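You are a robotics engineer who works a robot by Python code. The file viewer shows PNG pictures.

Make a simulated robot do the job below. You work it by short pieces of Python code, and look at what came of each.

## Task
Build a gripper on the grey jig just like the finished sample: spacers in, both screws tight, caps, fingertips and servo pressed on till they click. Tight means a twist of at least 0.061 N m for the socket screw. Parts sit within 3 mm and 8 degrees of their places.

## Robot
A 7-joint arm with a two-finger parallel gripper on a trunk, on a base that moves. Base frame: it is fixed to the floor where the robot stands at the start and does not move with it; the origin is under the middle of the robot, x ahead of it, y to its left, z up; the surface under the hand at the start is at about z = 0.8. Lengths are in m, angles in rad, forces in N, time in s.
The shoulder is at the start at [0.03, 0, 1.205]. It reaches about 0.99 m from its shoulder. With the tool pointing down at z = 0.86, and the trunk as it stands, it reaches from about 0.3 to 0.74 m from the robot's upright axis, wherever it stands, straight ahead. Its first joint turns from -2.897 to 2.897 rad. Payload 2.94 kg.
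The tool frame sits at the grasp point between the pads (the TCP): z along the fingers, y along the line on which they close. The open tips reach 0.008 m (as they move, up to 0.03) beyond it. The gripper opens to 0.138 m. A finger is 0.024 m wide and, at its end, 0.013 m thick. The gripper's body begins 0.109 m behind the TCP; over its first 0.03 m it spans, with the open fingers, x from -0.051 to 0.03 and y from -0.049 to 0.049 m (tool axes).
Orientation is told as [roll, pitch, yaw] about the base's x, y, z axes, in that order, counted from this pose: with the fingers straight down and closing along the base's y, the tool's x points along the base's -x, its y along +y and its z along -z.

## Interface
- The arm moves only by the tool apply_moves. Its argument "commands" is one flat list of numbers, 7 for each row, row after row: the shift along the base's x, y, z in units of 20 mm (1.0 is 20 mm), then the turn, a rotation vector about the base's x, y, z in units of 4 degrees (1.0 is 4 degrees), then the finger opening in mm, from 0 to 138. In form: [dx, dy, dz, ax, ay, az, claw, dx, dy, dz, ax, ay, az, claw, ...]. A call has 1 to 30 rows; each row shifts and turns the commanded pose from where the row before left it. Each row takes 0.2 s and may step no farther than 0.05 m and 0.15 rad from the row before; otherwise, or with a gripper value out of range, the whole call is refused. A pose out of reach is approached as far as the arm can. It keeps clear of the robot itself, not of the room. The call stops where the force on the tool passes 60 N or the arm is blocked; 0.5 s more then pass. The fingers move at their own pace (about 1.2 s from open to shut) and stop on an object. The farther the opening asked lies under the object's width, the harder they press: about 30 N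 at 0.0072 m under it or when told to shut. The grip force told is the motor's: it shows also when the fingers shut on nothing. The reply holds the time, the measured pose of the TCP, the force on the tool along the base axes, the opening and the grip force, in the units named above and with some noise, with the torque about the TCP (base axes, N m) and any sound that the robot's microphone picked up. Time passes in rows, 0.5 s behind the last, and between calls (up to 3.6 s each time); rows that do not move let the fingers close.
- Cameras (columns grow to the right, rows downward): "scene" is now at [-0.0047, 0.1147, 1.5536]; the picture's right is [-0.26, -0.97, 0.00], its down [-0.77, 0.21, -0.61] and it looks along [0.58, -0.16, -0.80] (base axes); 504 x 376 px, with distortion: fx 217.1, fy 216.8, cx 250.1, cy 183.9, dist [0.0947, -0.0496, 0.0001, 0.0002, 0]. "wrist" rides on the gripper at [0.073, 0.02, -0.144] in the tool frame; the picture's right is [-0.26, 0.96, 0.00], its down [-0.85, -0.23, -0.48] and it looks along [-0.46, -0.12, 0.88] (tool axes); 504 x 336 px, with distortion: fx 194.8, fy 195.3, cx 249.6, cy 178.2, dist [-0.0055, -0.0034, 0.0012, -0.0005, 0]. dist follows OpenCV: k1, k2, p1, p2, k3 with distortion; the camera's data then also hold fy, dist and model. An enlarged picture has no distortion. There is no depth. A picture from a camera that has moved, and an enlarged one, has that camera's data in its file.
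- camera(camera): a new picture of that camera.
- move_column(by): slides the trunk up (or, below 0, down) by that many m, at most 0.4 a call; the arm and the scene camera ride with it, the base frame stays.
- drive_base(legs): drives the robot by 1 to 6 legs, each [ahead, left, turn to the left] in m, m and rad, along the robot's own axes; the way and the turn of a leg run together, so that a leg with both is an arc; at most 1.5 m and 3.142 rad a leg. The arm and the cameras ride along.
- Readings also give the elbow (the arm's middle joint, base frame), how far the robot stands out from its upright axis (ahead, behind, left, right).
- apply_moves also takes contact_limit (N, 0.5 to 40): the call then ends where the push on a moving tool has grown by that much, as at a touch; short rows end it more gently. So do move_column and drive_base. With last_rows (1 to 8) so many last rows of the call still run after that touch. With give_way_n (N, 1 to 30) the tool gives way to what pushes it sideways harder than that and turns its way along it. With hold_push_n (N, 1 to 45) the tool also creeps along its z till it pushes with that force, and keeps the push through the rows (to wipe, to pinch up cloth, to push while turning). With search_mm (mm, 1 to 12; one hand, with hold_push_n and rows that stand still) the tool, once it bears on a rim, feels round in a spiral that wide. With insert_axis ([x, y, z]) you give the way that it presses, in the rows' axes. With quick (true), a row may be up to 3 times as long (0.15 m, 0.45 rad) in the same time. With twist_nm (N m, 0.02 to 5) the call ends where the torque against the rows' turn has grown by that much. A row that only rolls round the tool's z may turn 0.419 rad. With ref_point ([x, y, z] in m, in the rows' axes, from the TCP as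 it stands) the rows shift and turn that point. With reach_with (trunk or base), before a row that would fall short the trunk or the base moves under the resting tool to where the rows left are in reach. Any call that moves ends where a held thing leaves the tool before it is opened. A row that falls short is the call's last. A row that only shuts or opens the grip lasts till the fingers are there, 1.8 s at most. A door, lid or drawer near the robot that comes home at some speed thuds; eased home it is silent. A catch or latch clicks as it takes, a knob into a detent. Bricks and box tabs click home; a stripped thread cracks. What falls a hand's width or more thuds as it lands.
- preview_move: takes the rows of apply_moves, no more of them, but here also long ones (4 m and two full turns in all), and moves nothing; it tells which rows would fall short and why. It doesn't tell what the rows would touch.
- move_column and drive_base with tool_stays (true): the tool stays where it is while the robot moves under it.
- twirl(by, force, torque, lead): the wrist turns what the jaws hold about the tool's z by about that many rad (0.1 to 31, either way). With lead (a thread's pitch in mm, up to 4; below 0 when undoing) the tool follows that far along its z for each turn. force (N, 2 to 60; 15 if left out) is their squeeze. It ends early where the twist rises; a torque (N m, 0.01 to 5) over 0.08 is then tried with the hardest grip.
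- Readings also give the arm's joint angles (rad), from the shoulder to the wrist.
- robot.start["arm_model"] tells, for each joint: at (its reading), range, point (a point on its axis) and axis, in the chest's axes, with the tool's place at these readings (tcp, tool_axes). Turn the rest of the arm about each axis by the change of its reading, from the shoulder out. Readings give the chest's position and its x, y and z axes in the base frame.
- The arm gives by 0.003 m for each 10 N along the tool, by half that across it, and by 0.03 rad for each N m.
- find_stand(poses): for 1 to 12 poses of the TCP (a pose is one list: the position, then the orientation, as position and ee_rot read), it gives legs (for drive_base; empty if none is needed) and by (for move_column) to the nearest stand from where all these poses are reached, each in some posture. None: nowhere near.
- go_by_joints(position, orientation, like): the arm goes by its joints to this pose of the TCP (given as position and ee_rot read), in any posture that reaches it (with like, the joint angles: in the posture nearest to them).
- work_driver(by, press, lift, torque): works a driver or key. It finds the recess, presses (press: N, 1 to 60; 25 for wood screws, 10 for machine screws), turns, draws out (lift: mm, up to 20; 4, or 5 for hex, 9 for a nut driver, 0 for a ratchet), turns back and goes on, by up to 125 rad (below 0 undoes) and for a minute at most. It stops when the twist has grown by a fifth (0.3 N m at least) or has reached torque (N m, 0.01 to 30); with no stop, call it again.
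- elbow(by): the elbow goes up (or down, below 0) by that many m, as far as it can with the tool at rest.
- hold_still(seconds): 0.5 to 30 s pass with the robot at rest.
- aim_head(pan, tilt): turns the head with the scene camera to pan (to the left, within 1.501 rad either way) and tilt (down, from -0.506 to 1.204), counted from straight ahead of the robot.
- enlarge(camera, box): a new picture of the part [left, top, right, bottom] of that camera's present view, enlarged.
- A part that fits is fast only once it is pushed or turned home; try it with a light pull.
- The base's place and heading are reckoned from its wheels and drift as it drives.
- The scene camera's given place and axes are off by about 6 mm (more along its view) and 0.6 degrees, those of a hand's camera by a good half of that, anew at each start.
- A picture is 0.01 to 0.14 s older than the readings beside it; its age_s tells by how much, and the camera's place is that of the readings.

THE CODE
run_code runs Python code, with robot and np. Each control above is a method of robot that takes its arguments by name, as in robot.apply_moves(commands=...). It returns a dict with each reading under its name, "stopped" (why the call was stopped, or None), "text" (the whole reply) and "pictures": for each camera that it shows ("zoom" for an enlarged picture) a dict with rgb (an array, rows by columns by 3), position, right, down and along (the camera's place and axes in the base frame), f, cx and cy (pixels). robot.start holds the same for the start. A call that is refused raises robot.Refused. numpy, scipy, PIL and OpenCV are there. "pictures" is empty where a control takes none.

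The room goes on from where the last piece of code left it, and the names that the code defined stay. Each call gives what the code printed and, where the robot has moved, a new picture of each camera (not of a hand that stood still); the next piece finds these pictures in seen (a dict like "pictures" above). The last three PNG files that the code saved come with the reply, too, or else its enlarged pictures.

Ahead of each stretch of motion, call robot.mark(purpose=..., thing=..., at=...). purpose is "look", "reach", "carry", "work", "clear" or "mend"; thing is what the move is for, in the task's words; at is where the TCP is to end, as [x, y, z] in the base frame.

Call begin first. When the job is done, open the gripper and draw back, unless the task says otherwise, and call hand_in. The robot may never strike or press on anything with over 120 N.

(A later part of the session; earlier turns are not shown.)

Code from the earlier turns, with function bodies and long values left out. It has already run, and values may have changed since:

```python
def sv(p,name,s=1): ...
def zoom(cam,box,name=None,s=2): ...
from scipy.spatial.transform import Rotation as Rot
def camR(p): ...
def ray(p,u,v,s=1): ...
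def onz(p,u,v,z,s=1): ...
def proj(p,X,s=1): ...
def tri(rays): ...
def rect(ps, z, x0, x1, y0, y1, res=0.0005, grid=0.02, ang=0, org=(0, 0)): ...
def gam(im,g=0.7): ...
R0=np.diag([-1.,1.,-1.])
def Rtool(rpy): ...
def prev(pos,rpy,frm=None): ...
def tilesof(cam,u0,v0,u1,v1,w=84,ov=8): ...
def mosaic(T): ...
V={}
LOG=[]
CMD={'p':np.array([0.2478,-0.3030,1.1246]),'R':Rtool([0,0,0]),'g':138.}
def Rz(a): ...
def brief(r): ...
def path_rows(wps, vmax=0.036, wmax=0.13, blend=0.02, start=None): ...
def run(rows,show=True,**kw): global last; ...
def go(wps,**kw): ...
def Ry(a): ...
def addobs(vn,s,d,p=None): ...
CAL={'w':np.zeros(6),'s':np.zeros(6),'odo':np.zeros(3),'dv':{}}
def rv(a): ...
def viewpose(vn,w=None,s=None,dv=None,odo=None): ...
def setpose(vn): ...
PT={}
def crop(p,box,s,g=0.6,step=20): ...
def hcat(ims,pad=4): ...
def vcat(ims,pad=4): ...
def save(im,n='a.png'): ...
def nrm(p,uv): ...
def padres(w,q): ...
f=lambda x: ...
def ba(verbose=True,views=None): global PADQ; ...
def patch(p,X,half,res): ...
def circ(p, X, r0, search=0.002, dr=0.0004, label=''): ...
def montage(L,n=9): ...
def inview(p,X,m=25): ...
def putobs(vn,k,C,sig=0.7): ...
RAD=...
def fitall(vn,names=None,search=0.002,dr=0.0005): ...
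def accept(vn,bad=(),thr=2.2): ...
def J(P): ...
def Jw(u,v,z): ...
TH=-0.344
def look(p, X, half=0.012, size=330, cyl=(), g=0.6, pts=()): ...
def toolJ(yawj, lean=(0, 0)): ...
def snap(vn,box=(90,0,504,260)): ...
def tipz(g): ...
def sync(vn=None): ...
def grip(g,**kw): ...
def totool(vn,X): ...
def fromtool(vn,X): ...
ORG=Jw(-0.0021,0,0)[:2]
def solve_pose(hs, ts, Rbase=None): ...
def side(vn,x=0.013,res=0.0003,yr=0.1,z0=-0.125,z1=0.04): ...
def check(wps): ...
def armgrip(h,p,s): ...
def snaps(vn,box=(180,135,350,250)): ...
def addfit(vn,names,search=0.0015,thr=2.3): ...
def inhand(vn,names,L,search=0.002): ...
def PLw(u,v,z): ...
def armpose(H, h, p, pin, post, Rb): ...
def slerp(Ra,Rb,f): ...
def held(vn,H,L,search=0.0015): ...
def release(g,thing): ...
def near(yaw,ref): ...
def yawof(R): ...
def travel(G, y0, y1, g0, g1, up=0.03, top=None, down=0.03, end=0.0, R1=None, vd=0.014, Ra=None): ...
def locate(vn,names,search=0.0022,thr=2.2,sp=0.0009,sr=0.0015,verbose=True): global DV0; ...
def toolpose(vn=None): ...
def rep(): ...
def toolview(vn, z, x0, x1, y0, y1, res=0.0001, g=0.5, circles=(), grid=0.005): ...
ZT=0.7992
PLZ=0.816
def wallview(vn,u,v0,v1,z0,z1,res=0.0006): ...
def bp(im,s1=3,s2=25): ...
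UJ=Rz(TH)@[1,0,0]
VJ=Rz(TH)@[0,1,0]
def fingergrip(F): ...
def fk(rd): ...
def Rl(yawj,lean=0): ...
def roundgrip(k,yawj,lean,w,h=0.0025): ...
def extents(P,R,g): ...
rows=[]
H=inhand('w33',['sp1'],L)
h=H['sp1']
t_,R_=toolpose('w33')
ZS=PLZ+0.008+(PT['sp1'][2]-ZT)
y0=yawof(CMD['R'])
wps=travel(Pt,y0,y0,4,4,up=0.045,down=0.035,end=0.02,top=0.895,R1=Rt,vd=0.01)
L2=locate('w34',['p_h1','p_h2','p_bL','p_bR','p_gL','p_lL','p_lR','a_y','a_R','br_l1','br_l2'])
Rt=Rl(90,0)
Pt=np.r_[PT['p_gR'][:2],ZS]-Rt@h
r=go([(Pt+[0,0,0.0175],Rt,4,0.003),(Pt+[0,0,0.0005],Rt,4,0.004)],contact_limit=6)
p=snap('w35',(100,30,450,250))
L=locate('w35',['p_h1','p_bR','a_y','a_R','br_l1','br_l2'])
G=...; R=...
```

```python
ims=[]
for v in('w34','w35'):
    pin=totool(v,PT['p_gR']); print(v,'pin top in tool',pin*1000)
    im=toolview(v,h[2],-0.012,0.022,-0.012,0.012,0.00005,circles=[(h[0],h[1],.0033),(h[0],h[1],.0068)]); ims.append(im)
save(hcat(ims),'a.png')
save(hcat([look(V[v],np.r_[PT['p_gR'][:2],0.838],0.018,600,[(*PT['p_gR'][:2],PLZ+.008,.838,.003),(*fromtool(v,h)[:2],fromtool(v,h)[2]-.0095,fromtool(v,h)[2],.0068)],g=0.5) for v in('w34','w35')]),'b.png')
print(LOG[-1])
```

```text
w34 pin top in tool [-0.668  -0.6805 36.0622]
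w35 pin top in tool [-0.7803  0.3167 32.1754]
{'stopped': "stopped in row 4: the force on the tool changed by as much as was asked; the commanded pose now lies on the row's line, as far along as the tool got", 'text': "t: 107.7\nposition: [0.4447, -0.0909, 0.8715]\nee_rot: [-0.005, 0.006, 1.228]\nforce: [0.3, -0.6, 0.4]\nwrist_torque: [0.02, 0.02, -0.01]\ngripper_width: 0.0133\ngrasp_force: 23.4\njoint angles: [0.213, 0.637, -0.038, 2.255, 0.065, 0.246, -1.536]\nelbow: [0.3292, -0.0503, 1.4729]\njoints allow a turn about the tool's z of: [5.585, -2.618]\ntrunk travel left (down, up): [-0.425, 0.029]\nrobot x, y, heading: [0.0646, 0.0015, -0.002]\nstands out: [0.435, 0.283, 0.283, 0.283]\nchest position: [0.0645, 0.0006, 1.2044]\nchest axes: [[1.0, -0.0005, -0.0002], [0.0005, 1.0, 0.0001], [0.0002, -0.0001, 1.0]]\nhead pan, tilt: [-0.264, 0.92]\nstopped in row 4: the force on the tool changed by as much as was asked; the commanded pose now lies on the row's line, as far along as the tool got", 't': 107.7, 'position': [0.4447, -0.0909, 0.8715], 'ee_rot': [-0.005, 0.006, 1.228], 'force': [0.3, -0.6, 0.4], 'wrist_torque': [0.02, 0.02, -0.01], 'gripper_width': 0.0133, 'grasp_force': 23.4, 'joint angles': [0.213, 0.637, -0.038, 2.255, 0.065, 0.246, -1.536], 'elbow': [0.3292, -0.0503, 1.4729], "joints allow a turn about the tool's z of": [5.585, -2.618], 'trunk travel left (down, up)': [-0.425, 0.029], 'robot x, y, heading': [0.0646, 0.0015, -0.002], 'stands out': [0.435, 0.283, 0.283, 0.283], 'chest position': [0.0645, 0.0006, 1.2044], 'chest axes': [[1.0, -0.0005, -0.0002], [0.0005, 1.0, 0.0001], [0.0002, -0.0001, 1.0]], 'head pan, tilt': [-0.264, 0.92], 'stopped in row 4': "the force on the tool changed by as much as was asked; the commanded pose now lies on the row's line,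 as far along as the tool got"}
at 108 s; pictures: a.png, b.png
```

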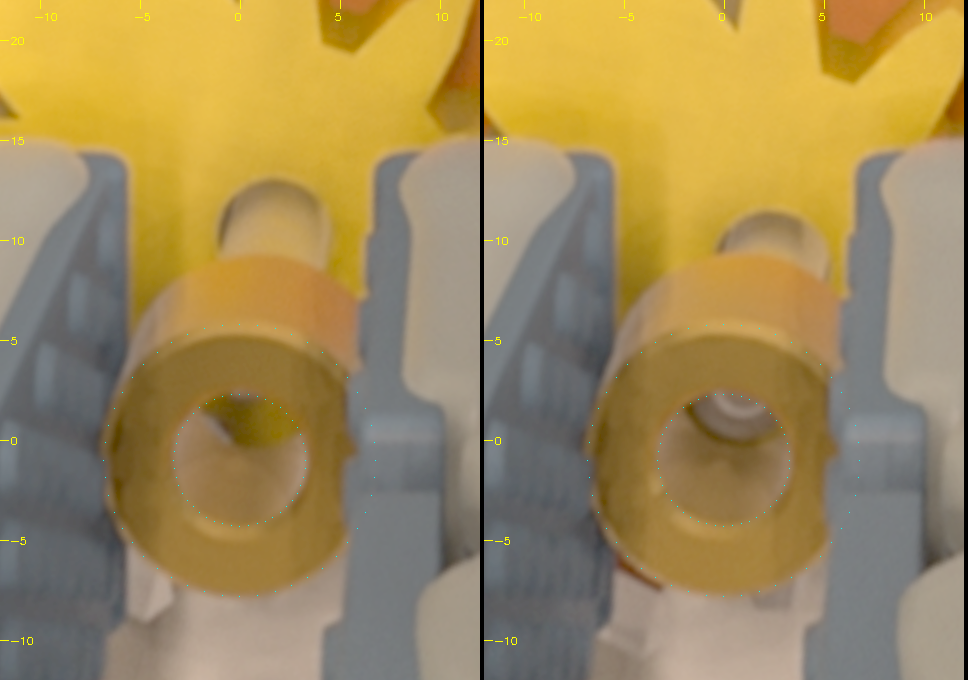

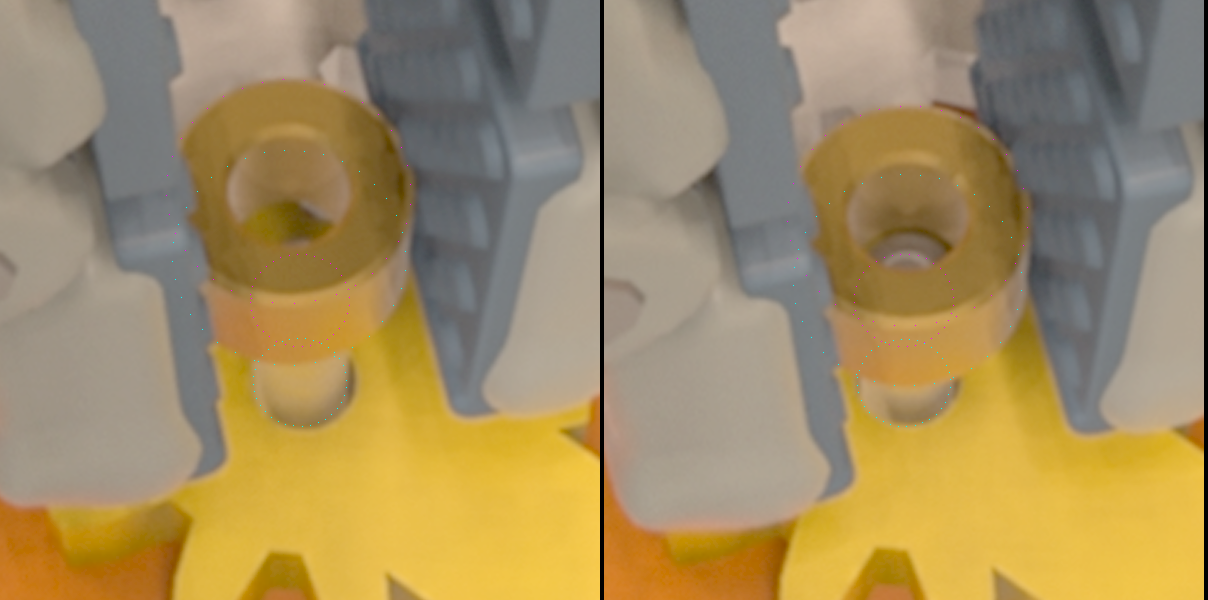

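```python
sync('w35'); Rc=CMD['R'].copy(); Pt=np.r_[PT['p_gR'][:2],ZS]-Rc@h
r=go([(Pt+[0,0,0.0005],Rc,4,0.003)],contact_limit=8); rep()
p=snap('w36',(150,30,400,230)); sv(p,'a.png',0.7)
L=locate('w36',['p_h1','p_bR','a_y','a_R'])
print(J(fromtool('w36',h))*1000,ZS)
```

```text
t: 109.4 | position: [0.445, -0.0914, 0.8567] | ee_rot: [-0.005, 0.006, 1.228] | force: [0.1, 0.5, 3.5] | wrist_torque: [0.03, 0.06, 0.05] | gripper_width: 0.0133 | grasp_force: 23.4 | joints allow a turn about the tool's z of: [5.585, -2.618]
  cmd [ 0.4437 -0.0914  0.8557]  meas-cmd mm [1.3107 0.0021 0.9832]  rot err mrad [ 1.0739  0.1416 -2.9777]
  est [ 0.4443 -0.091   0.8561] J [ 56.4 -16.3 856.1] est-cmd [0.66 0.36 0.35] [ 1.6  0.1 -3. ] chest [0.0642, 0.0007, 1.2045] base [0.0646, 0.0015, -0.002]
w36 dv [-0.63 -0.78  0.42 -0.7  -0.23  2.2 ] {'p_h1': [0.04, -0.16], 'p_bR': [0.09, -0.11], 'a_y': [-0.06, 0.1], 'a_R': [-0.06, 0.17]}
[ 56.3304 -15.8626 834.7718] 0.8334978617916527
at 109 s; pictures: scene, wrist, a.png
```

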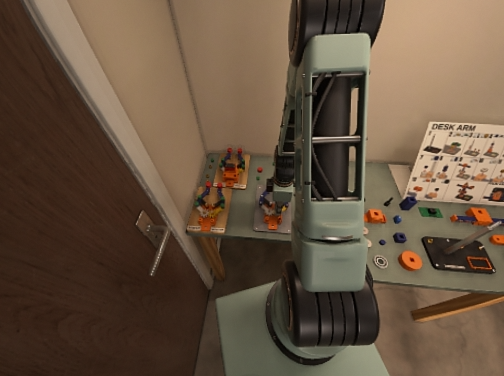

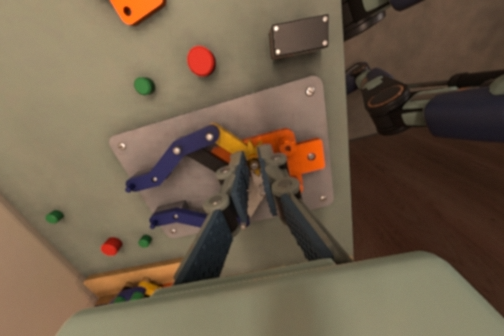

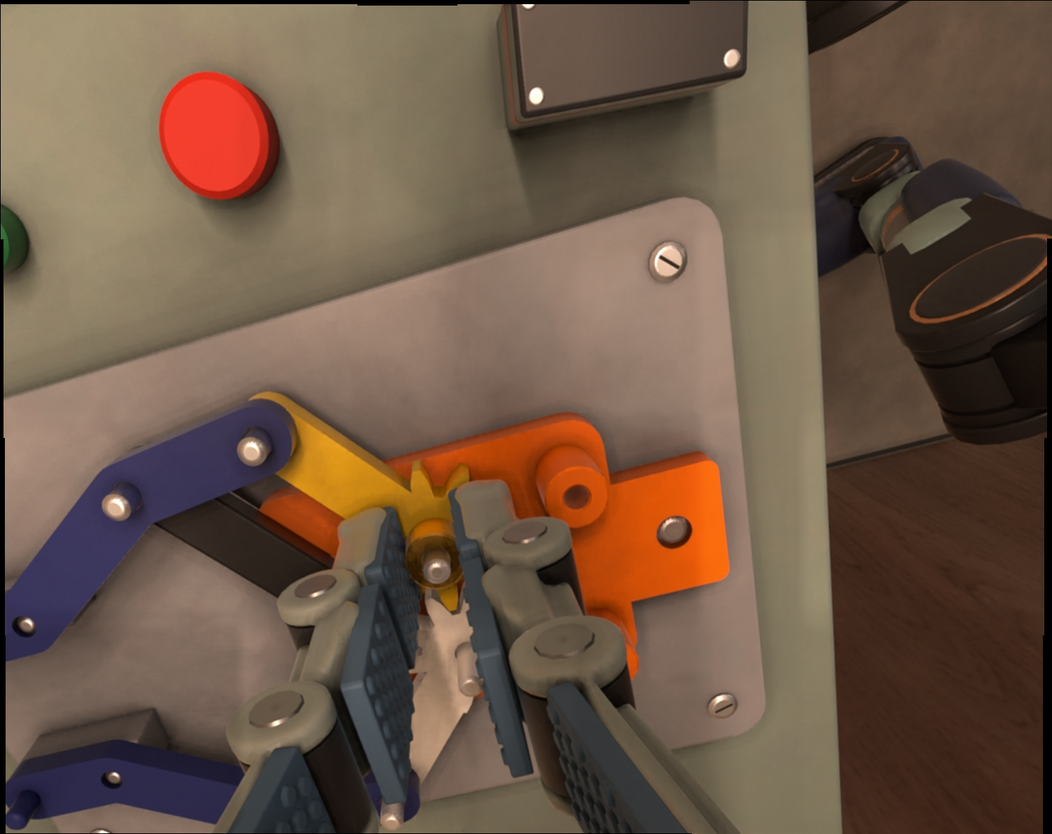

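```python
G,R=roundgrip('sp2',90,5,14,0.003)
release(17.5,'spacer 1')
p0=CMD['p'].copy(); Rc=CMD['R'].copy(); Hh=G-R[:,2]*0.04-VJ*0.002
wps=[(p0+[0,0,0.025],Rc,17.5,0.018),(Jw(.075,.03,.915),slerp(Rc,R,.2),18),(Jw(.19,.22,.935),slerp(Rc,R,.9),20),(Jw(.224,.278,.915),R,20,0.025),(Hh,R,20,0.02)]
check(wps)
robot.mark(purpose='reach',thing='spacer 2',at=list(G))
r=go(wps); rep(); print(r['joint angles'],r['elbow'],J(r['elbow']))
p=snap('w37',(30,0,504,260)); sv(p,'a.png',0.5)
RAD['f_h']=RAD['s_h']=4.25
L=locate('w37',['f_h','j_FL','g2','r2','sp2','sp3','sp4','g4'])
print(totool('w37',PT['sp2'])*1000); save(montage(L),'b.png')
```

```text
16 rows: every row is in reach
t: 113.6 | position: [0.7114, 0.1393, 0.8709] | ee_rot: [0.008, -0.088, 1.216] | force: [-0.1, 0.4, -0.3] | wrist_torque: [-0.01, -0.01, -0.03] | gripper_width: 0.0204 | grasp_force: 0.1 | joints allow a turn about the tool's z of: [4.538, -2.443]
  cmd [0.7096 0.1383 0.8711]  meas-cmd mm [ 1.7589  0.9628 -0.1673]  rot err mrad [  3.4174   7.2367 -10.0961]
  est [0.7098 0.1385 0.8699] J [228.9 289.4 869.9] est-cmd [ 0.16  0.19 -1.19] [ 3.3  7.8 -9. ] chest [0.0644, 0.0007, 1.2048] base [0.0646, 0.0015, -0.002]
[-0.192, 1.082, -0.007, 1.201, 0.117, 0.824, -1.107] [0.4215, 0.0618, 1.3432] [-0.0167  0.1199  1.3432]
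w37 dv [ 0.18  0.17  0.66  0.12 -0.21  0.54] {'f_h': [-0.04, -0.07], 'sp2': [0.09, 0.04], 'sp3': [-0.03, 0.07], 'sp4': [-0.01, 0.03]}
[-1.3915 -0.019  62.1991]
at 114 s; pictures: scene, wrist, a.png, b.png
```

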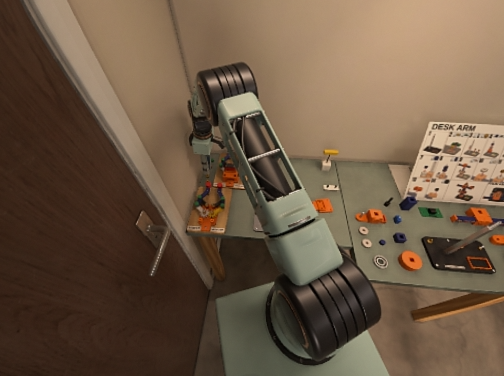

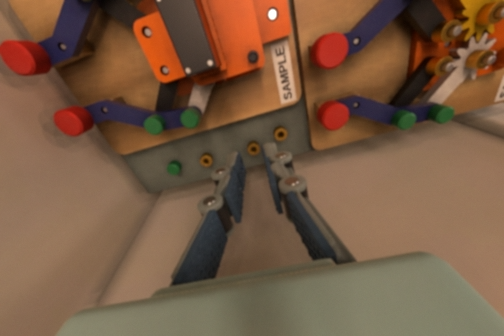

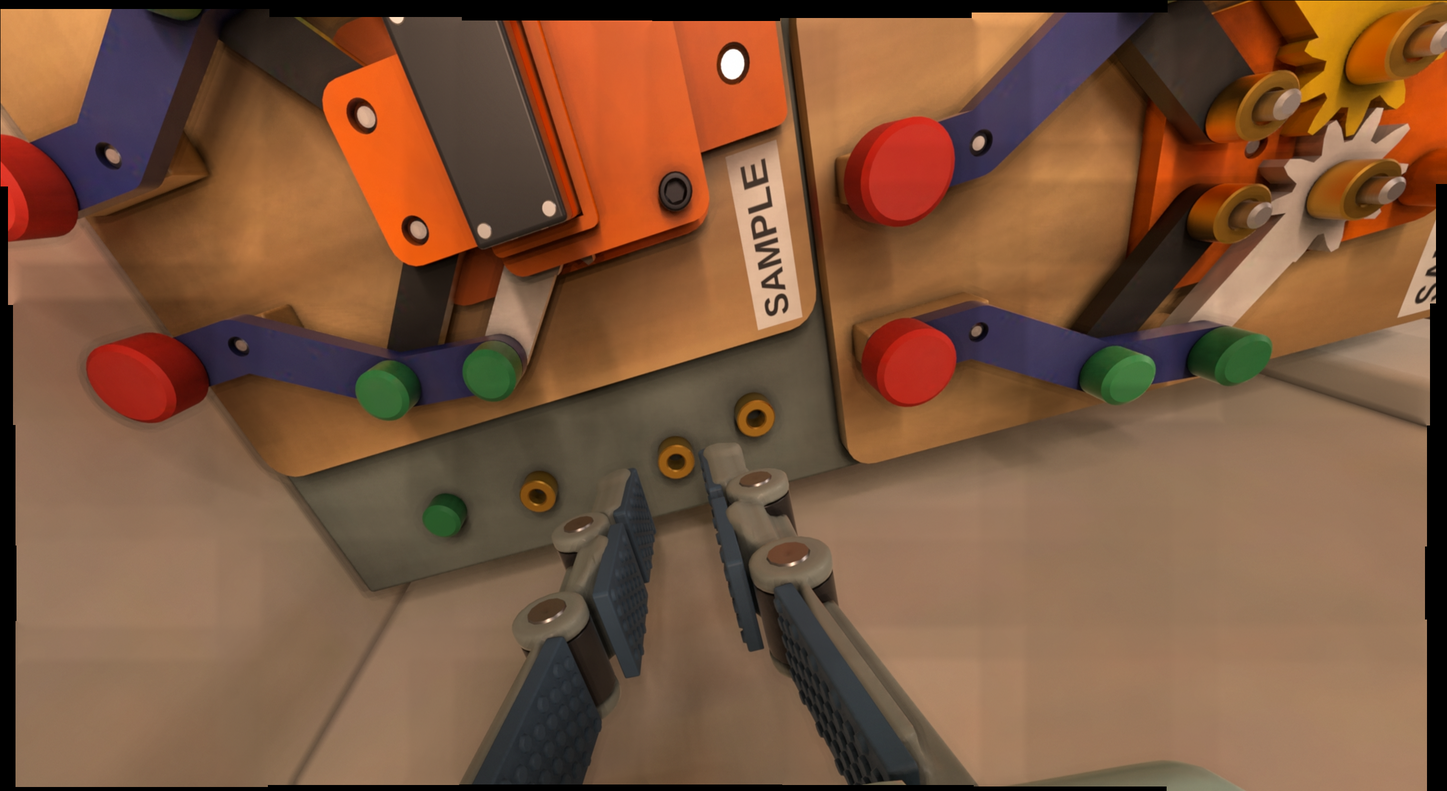

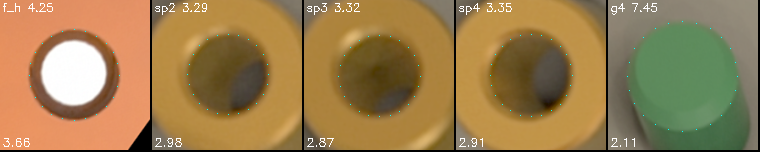

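```python
o=J(V['w37']['position']); A=[];b=[]
for u_,v_ in((408,585),(350,682),(292,783)):
    q=J(onz(V['w37'],u_,v_,0.8,0.5)); d=(q-o)[:2]; n=np.array([-d[1],d[0]])/np.linalg.norm(d); A.append(n); b.append(n@o[:2])
o=J(V['s1']['position'])
for u_,v_ in[(126,3),(143,75),(160,146)]:
    q=J(onz(V['s1'],u_,v_,0.8)); d=(q-o)[:2]; n=np.array([-d[1],d[0]])/np.linalg.norm(d); A.append(n); b.append(n@o[:2])
print('corner',np.linalg.lstsq(np.array(A),np.array(b),rcond=None)[0])
L=[]
for nm,X,r0 in[('capL1',Jw(.270,.240,.8425),7.4),('capL2',Jw(.302,.2366,.8425),7.4),('red',Jw(.1543,.272,.847),11),('red2',Jw(.1543,.224,.847),11),('cap3',Jw(.0913,.295,.8425),7.4),('brl',Jw(.272,.2016,.8425),3.25)]:
    rs=[]
    for v in('s0','s1','w37'):
        C,r_,s,vis=circ(V[v],X,r0/1000,.004,.0002,nm); L.append(vis); rs.append((V[v]['position'],(C-V[v]['position'])/np.linalg.norm(C-V[v]['position'])))
    X,e_=tri(rs); print(nm,(J(X)*1000).round(1),e_)
save(montage(L),'c.png')
sync('w37')
r=go([(G,R,20,0.008)],contact_limit=5); rep()
if not r['stopped']:
    r=run([[0,0,0,0,0,0,4]]); rep()
    p=snap('w38',(100,0,504,250)); sv(p,'a.png',0.5)
    L=locate('w38',['f_h','sp3','sp4','g4'])
    H=inhand('w38',['sp2'],L); h=H['sp2']; save(montage(L),'b.png')
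```

```text
corner [0.3849 0.3429]
capL1 [269.9 239.9 844.1] [np.float64(0.1), np.float64(0.12), np.float64(0.03)]
capL2 [301.8 236.4 844.1] [np.float64(0.11), np.float64(0.12), np.float64(0.01)]
red [153.  271.7 847.8] [np.float64(0.1), np.float64(0.09), np.float64(0.07)]
red2 [153.1 223.8 848. ] [np.float64(0.28), np.float64(0.16), np.float64(0.12)]
cap3 [ 91.  294.7 843.9] [np.float64(0.02), np.float64(0.03), np.float64(0.01)]
brl [271.8 202.4 843.2] [np.float64(4.01), np.float64(3.48), np.float64(0.83)]
t: 115.8 | position: [0.7104, 0.1428, 0.831] | ee_rot: [-0.002, -0.088, 1.225] | force: [-0.4, -0.6, 0.2] | wrist_torque: [0.0, 0.0, -0.02] | gripper_width: 0.0204 | grasp_force: 0.0 | joints allow a turn about the tool's z of: [4.538, -2.443]
  cmd [0.7115 0.1435 0.8312]  meas-cmd mm [-1.0914 -0.702  -0.2195]  rot err mrad [ 0.0167 -2.123  -1.9714]
  est [0.7108 0.143  0.8304] J [228.3 293.9 830.4] est-cmd [-0.68 -0.54 -0.84] [ 1.2 -2.5 -2.2] chest [0.0644, 0.0007, 1.2048] base [0.0646, 0.0015, -0.002]
t: 116.6 | position: [0.7104, 0.1428, 0.8312] | ee_rot: [-0.002, -0.088, 1.225] | force: [0.0, -0.6, 0.1] | mean force: [0.02, -0.03, 0.04] | wrist_torque: [0.01, 0.0, 0.02] | gripper_width: 0.0141 | grasp_force: 24.5 | joints allow a turn about the tool's z of: [4.538, -2.443]
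  cmd [0.7115 0.1435 0.8312]  meas-cmd mm [-1.0914 -0.702  -0.0195]  rot err mrad [ 0.0167 -2.123  -1.9714]
  est [0.7115 0.1431 0.8316] J [229.  294.3 831.6] est-cmd [ 0.05 -0.39  0.43] [ 1.6 -4.5 -2.2] chest [0.0644, 0.0007, 1.2048] base [0.0646, 0.0015, -0.002]
w38 dv [-1.34 -0.26 -0.46  0.02  0.11  0.23] {'sp3': [0.1, -0.01], 'sp4': [-0.07, -0.04]}
sp2 moved [-0.77  0.37  0.  ] tool [-1.38  0.01 22.71] score 2.32
at 117 s; pictures: scene, wrist, c.png, a.png, b.png
```

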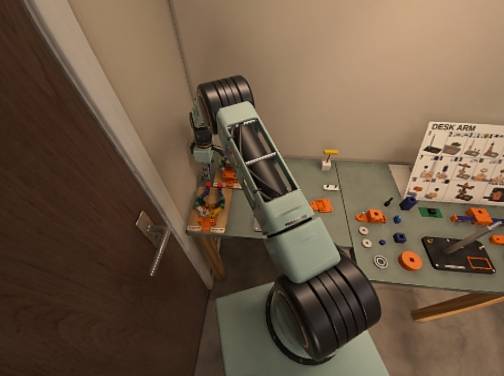

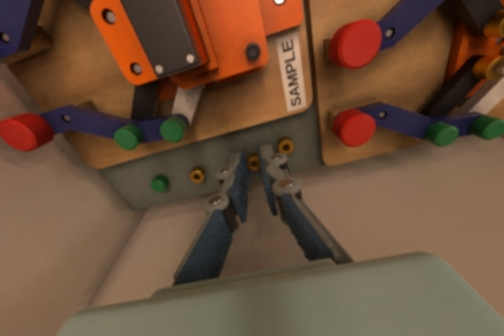

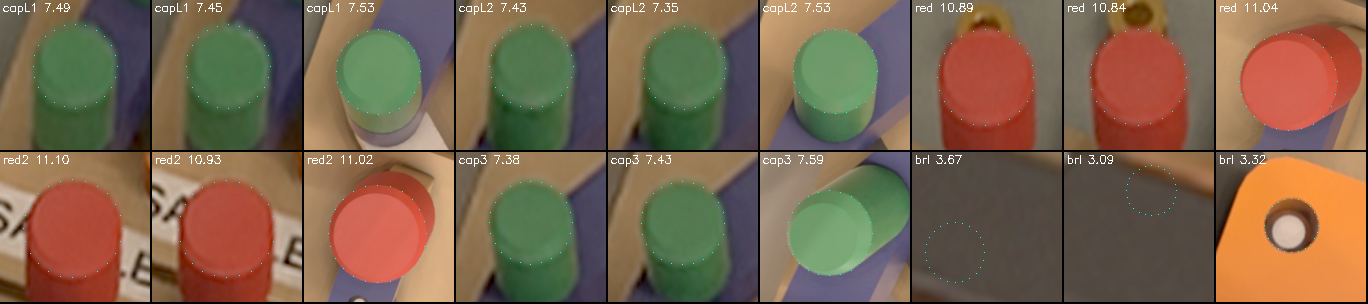

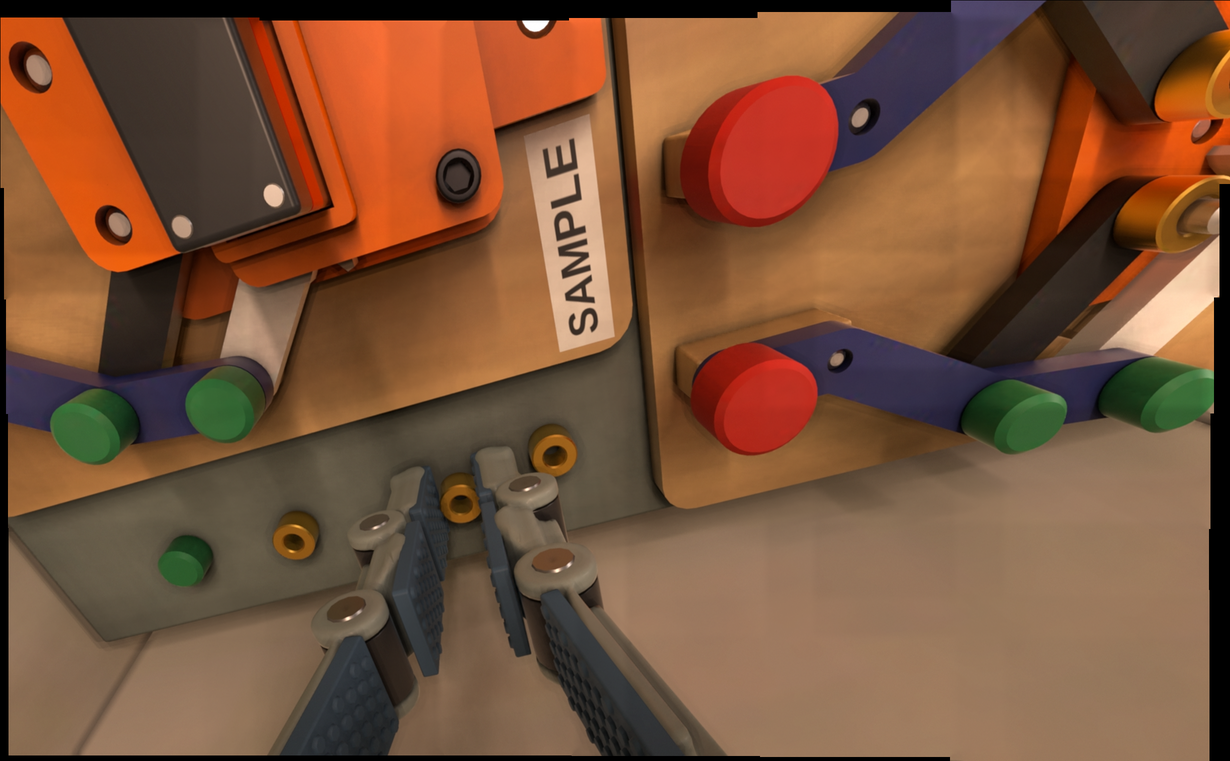

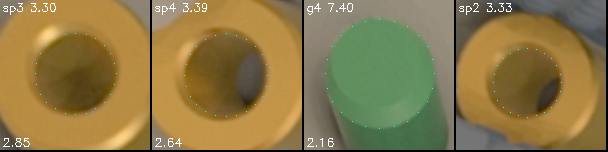

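```python
def spacer_over(k,vn,pin,h,yj,lean,name,via):
    t_,R_=toolpose(vn); sync(vn)
    Rt=Rz(TH+np.radians(yj)-yawof(R_))@R_; Pt=np.r_[PT[pin][:2],ZS]-Rt@h
    robot.mark(purpose='carry',thing=name,at=list(Pt)); p0=CMD['p'].copy()
    wps=[(p0-R_[:,2]*0.045,R_,4,0.018)]+[(Jw(*q[:3]),slerp(R_,Rt,q[3]),4) for q in via]+[(Pt+[0,0,0.036],Rt,4,0.022),(Pt+[0,0,0.0205],Rt,4,0.01)]
    r=go(wps); rep(); return Pt,Rt
Pt,Rt=spacer_over('sp2','w38','p_gL',h,90,5,'spacer 2',[(.222,.275,.918,0),(.19,.22,.935,.1),(.075,.04,.915,.9)])
p=snap('w39',(100,0,450,250)); sv(p,'a.png',0.6)
PT['a_y']=Jw(.0861,-.0513,.8397); PT['a_R']=Jw(.1183,-.0475,.8397)
L=locate('w39',['p_h1','p_bR','p_bL','p_gR','p_lR','a_y','a_R','r1','g1','j_NR'])
H2=held('w39',H,L); print(J(PT['p_gL'])*1000)
def pinview(vn,pin,h,r=.0068,ht=.0095,z0=None):
    X=fromtool(vn,h); return look(V[vn],np.r_[PT[pin][:2],0.838],0.018,450,[(*PT[pin][:2],z0 or PLZ+.008,.838,.003),(*X[:2],X[2]-ht,X[2],r)],g=0.5)
save(vcat([montage(L),pinview('w39','p_gL',h)]),'b.png')
```

```text
t: 120.4 | position: [0.4548, -0.0652, 0.8768] | ee_rot: [-0.002, -0.088, 1.227] | force: [-0.1, 0.9, -0.6] | wrist_torque: [0.02, -0.01, 0.04] | gripper_width: 0.0141 | grasp_force: 24.5 | joints allow a turn about the tool's z of: [5.585, -2.618]
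  cmd [ 0.4536 -0.0646  0.8765]  meas-cmd mm [ 1.226  -0.581   0.3129]  rot err mrad [-1.6246  2.239   0.3431]
  est [ 0.4528 -0.0653  0.8766] J [ 55.6  10.8 876.6] est-cmd [-0.79 -0.66  0.09] [-0.6  2.2 -1.8] chest [0.0644, 0.0007, 1.205] base [0.0646, 0.0015, -0.002]
w39 dv [-0.12 -0.13  0.03 -0.41 -0.16  2.29] {'p_h1': [0.15, -0.11], 'p_bR': [0.21, -0.1], 'p_bL': [-0.14, 0.16], 'p_gR': [0.05, -0.8], 'p_lR': [-0.0, -0.37], 'a_y': [-0.12, 0.59], 'a_R': [-0.06, 0.75], 'r1': [-0.07, -0.1], 'g1': [0.1, -0.1], 'j_NR': [-0.45, 0.36]}
sp2 slip [ 0.   -0.02 -0.  ] J [ 56.24  14.52 854.12] 2.12
[ 56.2237  15.1508 839.4649]
at 120 s; pictures: scene, wrist, a.png, b.png
```

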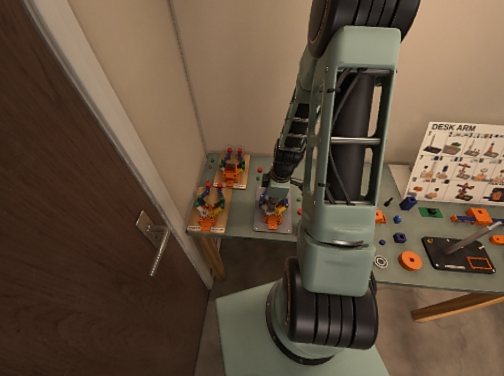

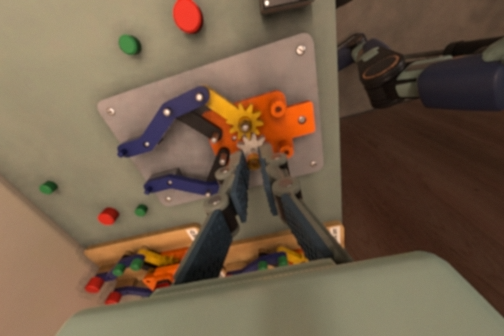

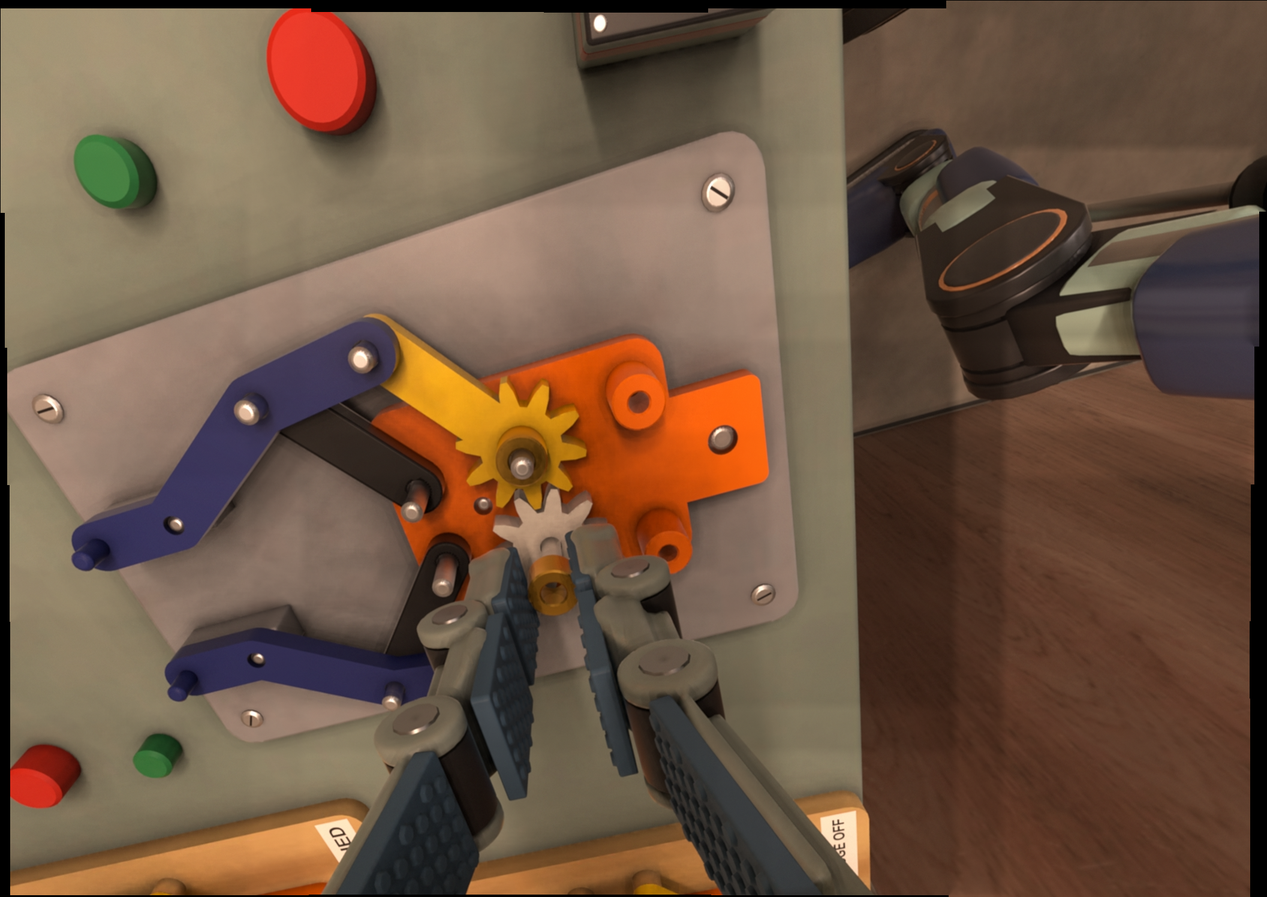

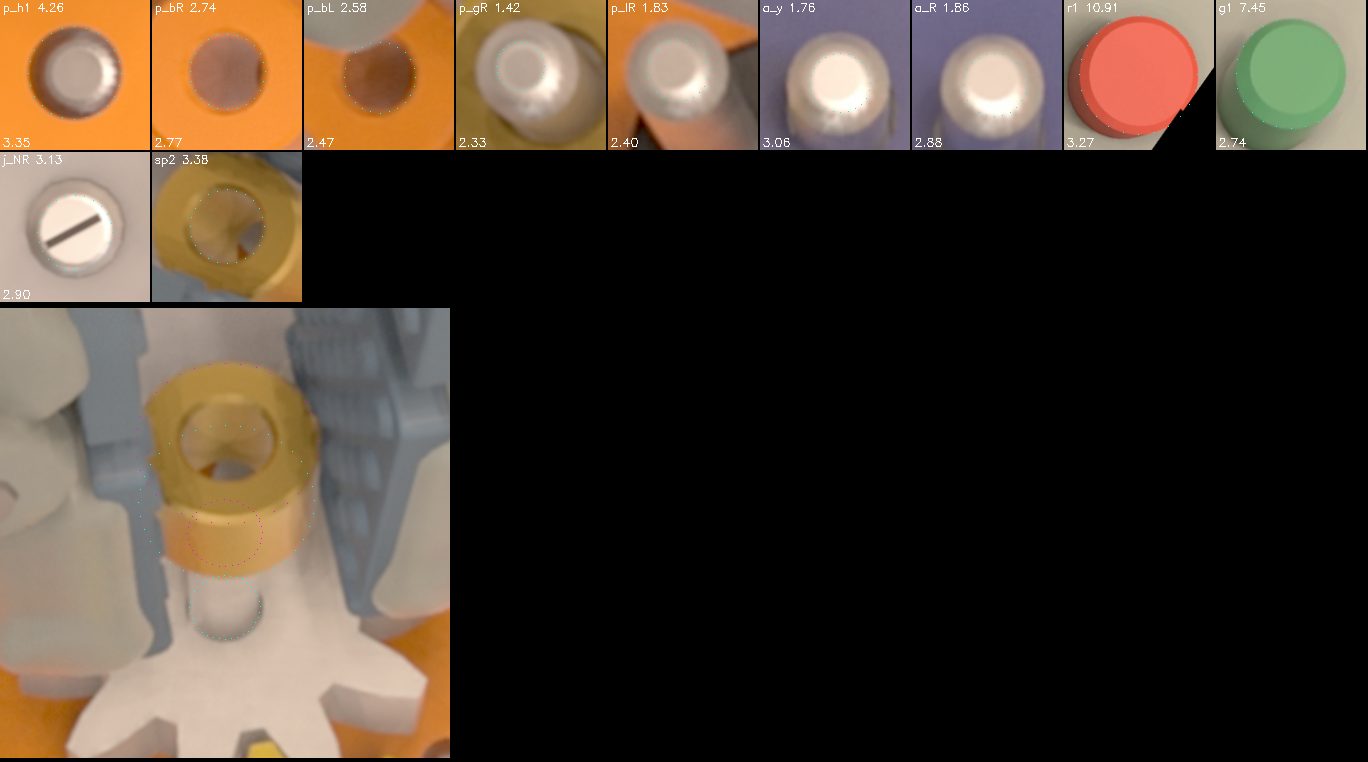

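```python
def seat(vn,pin,h,z,g=4,pre=0.003,lim=8,bias=(0,0),v=0.0035):
    sync(vn); Rc=CMD['R'].copy(); Pt=np.r_[PT[pin][:2],z]-Rc@h+UJ*bias[0]+VJ*bias[1]
    mid=np.r_[Pt[:2],CMD['p'][2]-pre]
    r=go([(mid,Rc,g,0.002),(Pt+[0,0,0.0008],Rc,g,v)],contact_limit=lim); rep(); return r
r=seat('w39','p_gL',h,ZS,pre=0.002,bias=(0,0.0001))
p=snap('w40',(150,0,400,230)); sv(p,'a.png',0.7)
L=locate('w40',['p_h1','p_bR','p_bL','g1','j_NR'])
print(J(fromtool('w40',h))*1000,ZS)
```

```text
t: 122.5 | position: [0.4547, -0.0642, 0.8564] | ee_rot: [-0.002, -0.088, 1.225] | force: [-0.4, -0.5, 0.4] | wrist_torque: [0.03, 0.0, -0.01] | gripper_width: 0.0141 | grasp_force: 24.3 | joints allow a turn about the tool's z of: [5.585, -2.618]
  cmd [ 0.4537 -0.0645  0.8568]  meas-cmd mm [ 1.0441  0.3022 -0.3929]  rot err mrad [-0.5901  0.1633 -2.1141]
  est [ 0.453  -0.064   0.8562] J [ 55.4  12.1 856.2] est-cmd [-0.61  0.5  -0.6 ] [0.5 1.1 0. ] chest [0.065, 0.0016, 1.2048] base [0.0646, 0.0015, -0.002]
w40 dv [ 0.27 -0.46 -0.11  0.22 -0.29  0.08] {'p_h1': [0.1, -0.12], 'p_bR': [0.07, -0.16], 'p_bL': [-0.11, 0.17], 'j_NR': [-0.53, 0.68]}
[ 56.2149  15.5034 833.5878] 0.8334978617916527
at 122 s; pictures: scene, wrist, a.png
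```

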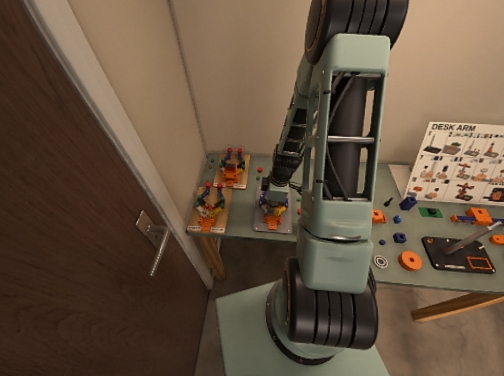

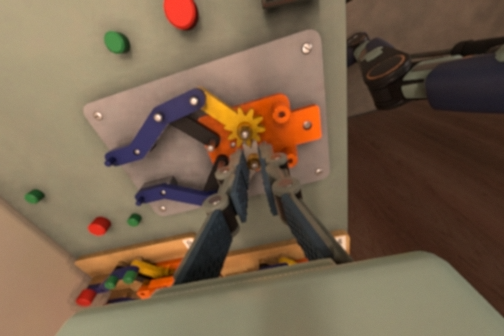

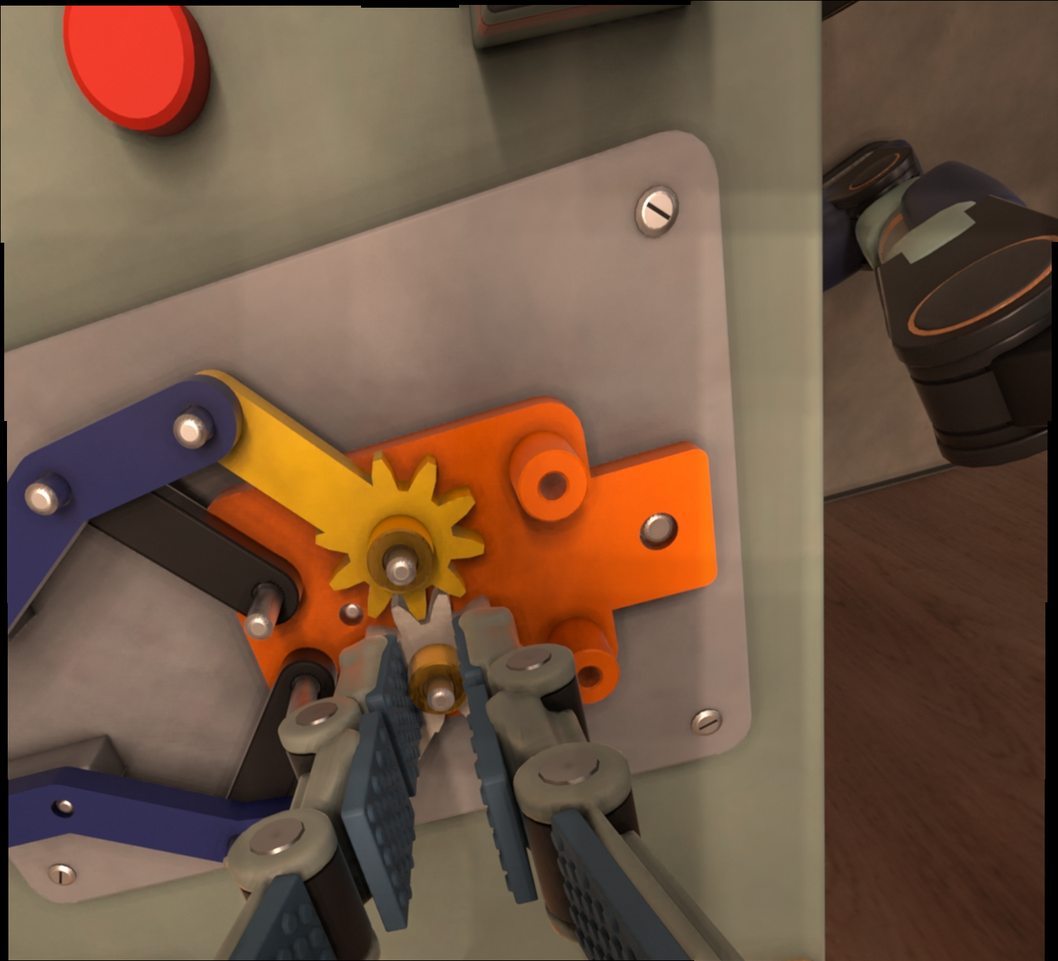

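```python
def spacer_fetch(k,yj,ln,name,prevname,via,vn):
    G,R=roundgrip(k,yj,ln,14,0.003); print(extents(G,R,20))
    release(17.7,prevname)
    p0=CMD['p'].copy(); Rc=CMD['R'].copy(); Hh=G-R[:,2]*0.022
    wps=[(p0+[0,0,0.025],Rc,17.7,0.018)]+[(Jw(*q[:3]),slerp(Rc,R,q[3]),20) for q in via]+[(G-R[:,2]*0.06,R,20,0.022),(Hh,R,20,0.015)]
    robot.mark(purpose='reach',thing=name,at=list(G))
    r=go(wps,show=False); rep(); print(r['force'],r['stopped'],J(r['elbow']))
    p=snap(vn,(100,0,450,220)); L=locate(vn,['f_h','sp3','sp4','g4'] if k=='sp4' else ['f_h','sp3','g4'])
    print('part in tool',totool(vn,PT[k])*1000); sync(vn)
    r=go([(G,R,20,0.007)],contact_limit=5); rep(); return r,L
r,L=spacer_fetch('sp4',65,5.5,'spacer 3','spacer 2',[(.07,.04,.915,.1),(.165,.22,.935,.9),(.188,.272,.92,1)],'w41')
if not r['stopped']:
    r=run([[0,0,0,0,0,0,4]]); rep()
    p=snap('w42',(100,0,504,250)); sv(p,'a.png',0.5)
    L+=locate('w42',['f_h','sp3','g4'])
    H=inhand('w42',['sp4'],L); h=H['sp4']
save(montage(L),'b.png')
```

```text
[0.2477 0.3296]
  est [0.6757 0.1461 0.8518] J [194.2 285.  851.8] est-cmd [ 0.18  0.45 -1.32] [-3.1 -2.3  4.9] chest [0.0652, 0.0016, 1.2043] base [0.0646, 0.0015, -0.002]
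[-0.2, 0.4, -0.1] None [-0.0448  0.1457  1.3648]
w41 dv [ 0.39 -0.69  0.96 -0.   -0.11 -0.29] {'f_h': [-0.05, -0.13], 'sp4': [0.03, 0.21]}
part in tool [-0.1735  0.555  44.2494]
t: 128.2 | position: [0.6781, 0.1473, 0.8312] | ee_rot: [0.0, -0.102, 0.787] | force: [0.2, -0.2, -0.8] | wrist_torque: [0.01, -0.03, -0.01] | gripper_width: 0.0199 | grasp_force: 0.1 | joints allow a turn about the tool's z of: [4.189, -2.967]
  cmd [0.677  0.1471 0.8312]  meas-cmd mm [1.0708 0.1921 0.0038]  rot err mrad [ 4.2617 -4.2333 -3.464 ]
  est [0.6778 0.1481 0.8326] J [195.5 287.6 832.6] est-cmd [0.81 0.97 1.39] [ 5.2 -5.6 -2.6] chest [0.0652, 0.0016, 1.2043] base [0.0646, 0.0015, -0.002]
t: 128.8 | position: [0.678, 0.1474, 0.8312] | ee_rot: [0.0, -0.102, 0.787] | force: [-0.4, -0.5, 0.7] | mean force: [-0.31, -0.1, 0.23] | wrist_torque: [-0.01, -0.02, 0.02] | gripper_width: 0.013 | grasp_force: 25.0 | joints allow a turn about the tool's z of: [4.189, -2.967]
  cmd [0.677  0.1471 0.8312]  meas-cmd mm [0.9708 0.2921 0.0038]  rot err mrad [ 4.2617 -4.2333 -3.464 ]
  est [0.6771 0.1479 0.8314] J [194.9 287.2 831.4] est-cmd [0.1  0.75 0.18] [ 4.6 -3.7 -2.6] chest [0.0651, 0.0016, 1.2043] base [0.0646, 0.0015, -0.002]
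w42 dv [-0.15 -1.3   0.65 -0.13 -0.43  0.07] {'f_h': [-0.02, -0.08], 'sp3': [0.0, 0.1]}
sp4 moved [-0.24 -0.06  0.  ] tool [-0.36  0.01 23.49] score 2.49
at 129 s; pictures: scene, wrist, a.png, b.png
```

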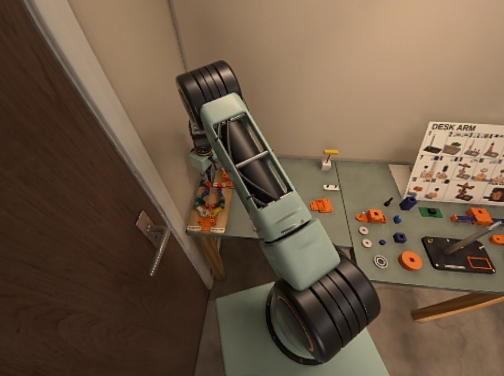

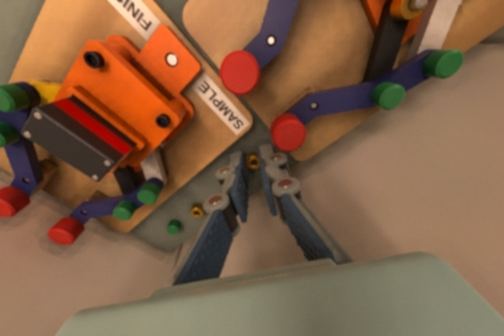

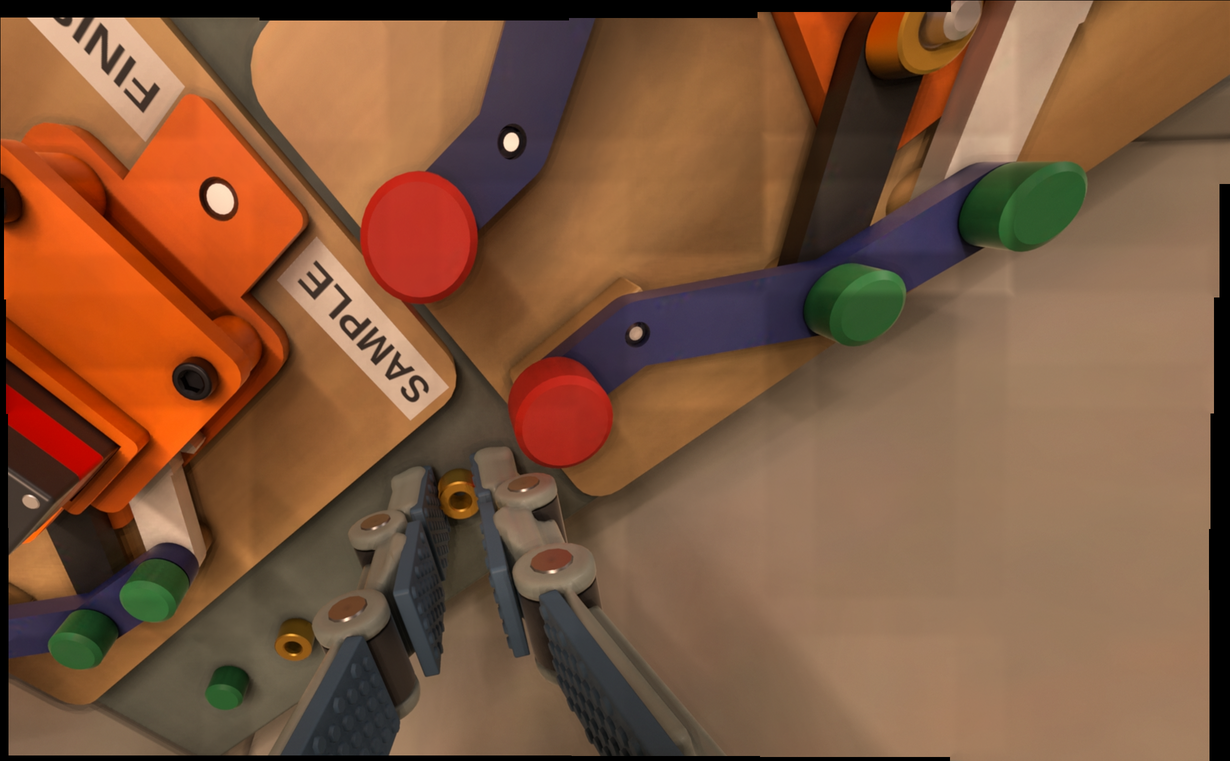

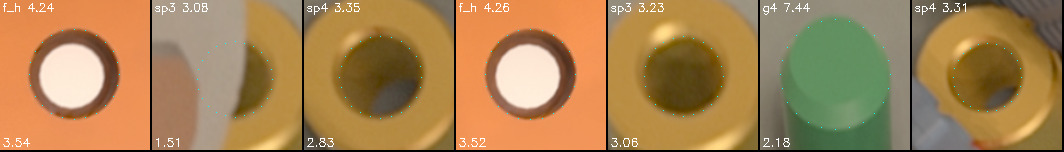

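```python
Pt,Rt=spacer_over('sp4','w42','p_lR',h,88,5.5,'spacer 3',[(.188,.272,.92,0),(.17,.21,.935,.15),(.10,.015,.915,.9)])
p=snap('w43',(100,0,450,250)); sv(p,'a.png',0.6)
L=locate('w43',['p_h1','p_bR','p_bL','p_h2','r1','g1','br_l1'])
H2=held('w43',H,L); print(J(PT['p_lR'])*1000)
save(vcat([montage(L),pinview('w43','p_lR',h)]),'b.png')
```

```text
t: 132.5 | position: [0.4759, -0.0999, 0.8757] | ee_rot: [0.0, -0.097, 1.186] | force: [-0.1, 0.3, 0.3] | wrist_torque: [0.03, -0.01, 0.03] | gripper_width: 0.013 | grasp_force: 24.5 | joints allow a turn about the tool's z of: [5.585, -2.443]
  cmd [ 0.4745 -0.1009  0.8773]  meas-cmd mm [ 1.4041  0.9797 -1.6326]  rot err mrad [-4.7705  1.6813 -5.9114]
  est [ 0.4746 -0.1007  0.8754] J [ 88.1 -15.2 875.4] est-cmd [ 0.12  0.15 -1.92] [-5.3  3.  -3.7] chest [0.0652, 0.0015, 1.205] base [0.0645, 0.0015, -0.002]
w43 dv [-0.2  -0.69  0.02  0.08 -0.1   1.1 ] {'p_h1': [0.03, -0.09], 'p_bR': [0.05, -0.1], 'p_bL': [-0.03, 0.09], 'r1': [-0.18, 0.29], 'g1': [-0.02, 0.23]}
sp4 slip [-0.05 -0.03  0.  ] J [ 87.97 -12.37 852.08] 2.11
[ 88.1536 -12.6006 839.4927]
at 133 s; pictures: scene, wrist, a.png, b.png
```

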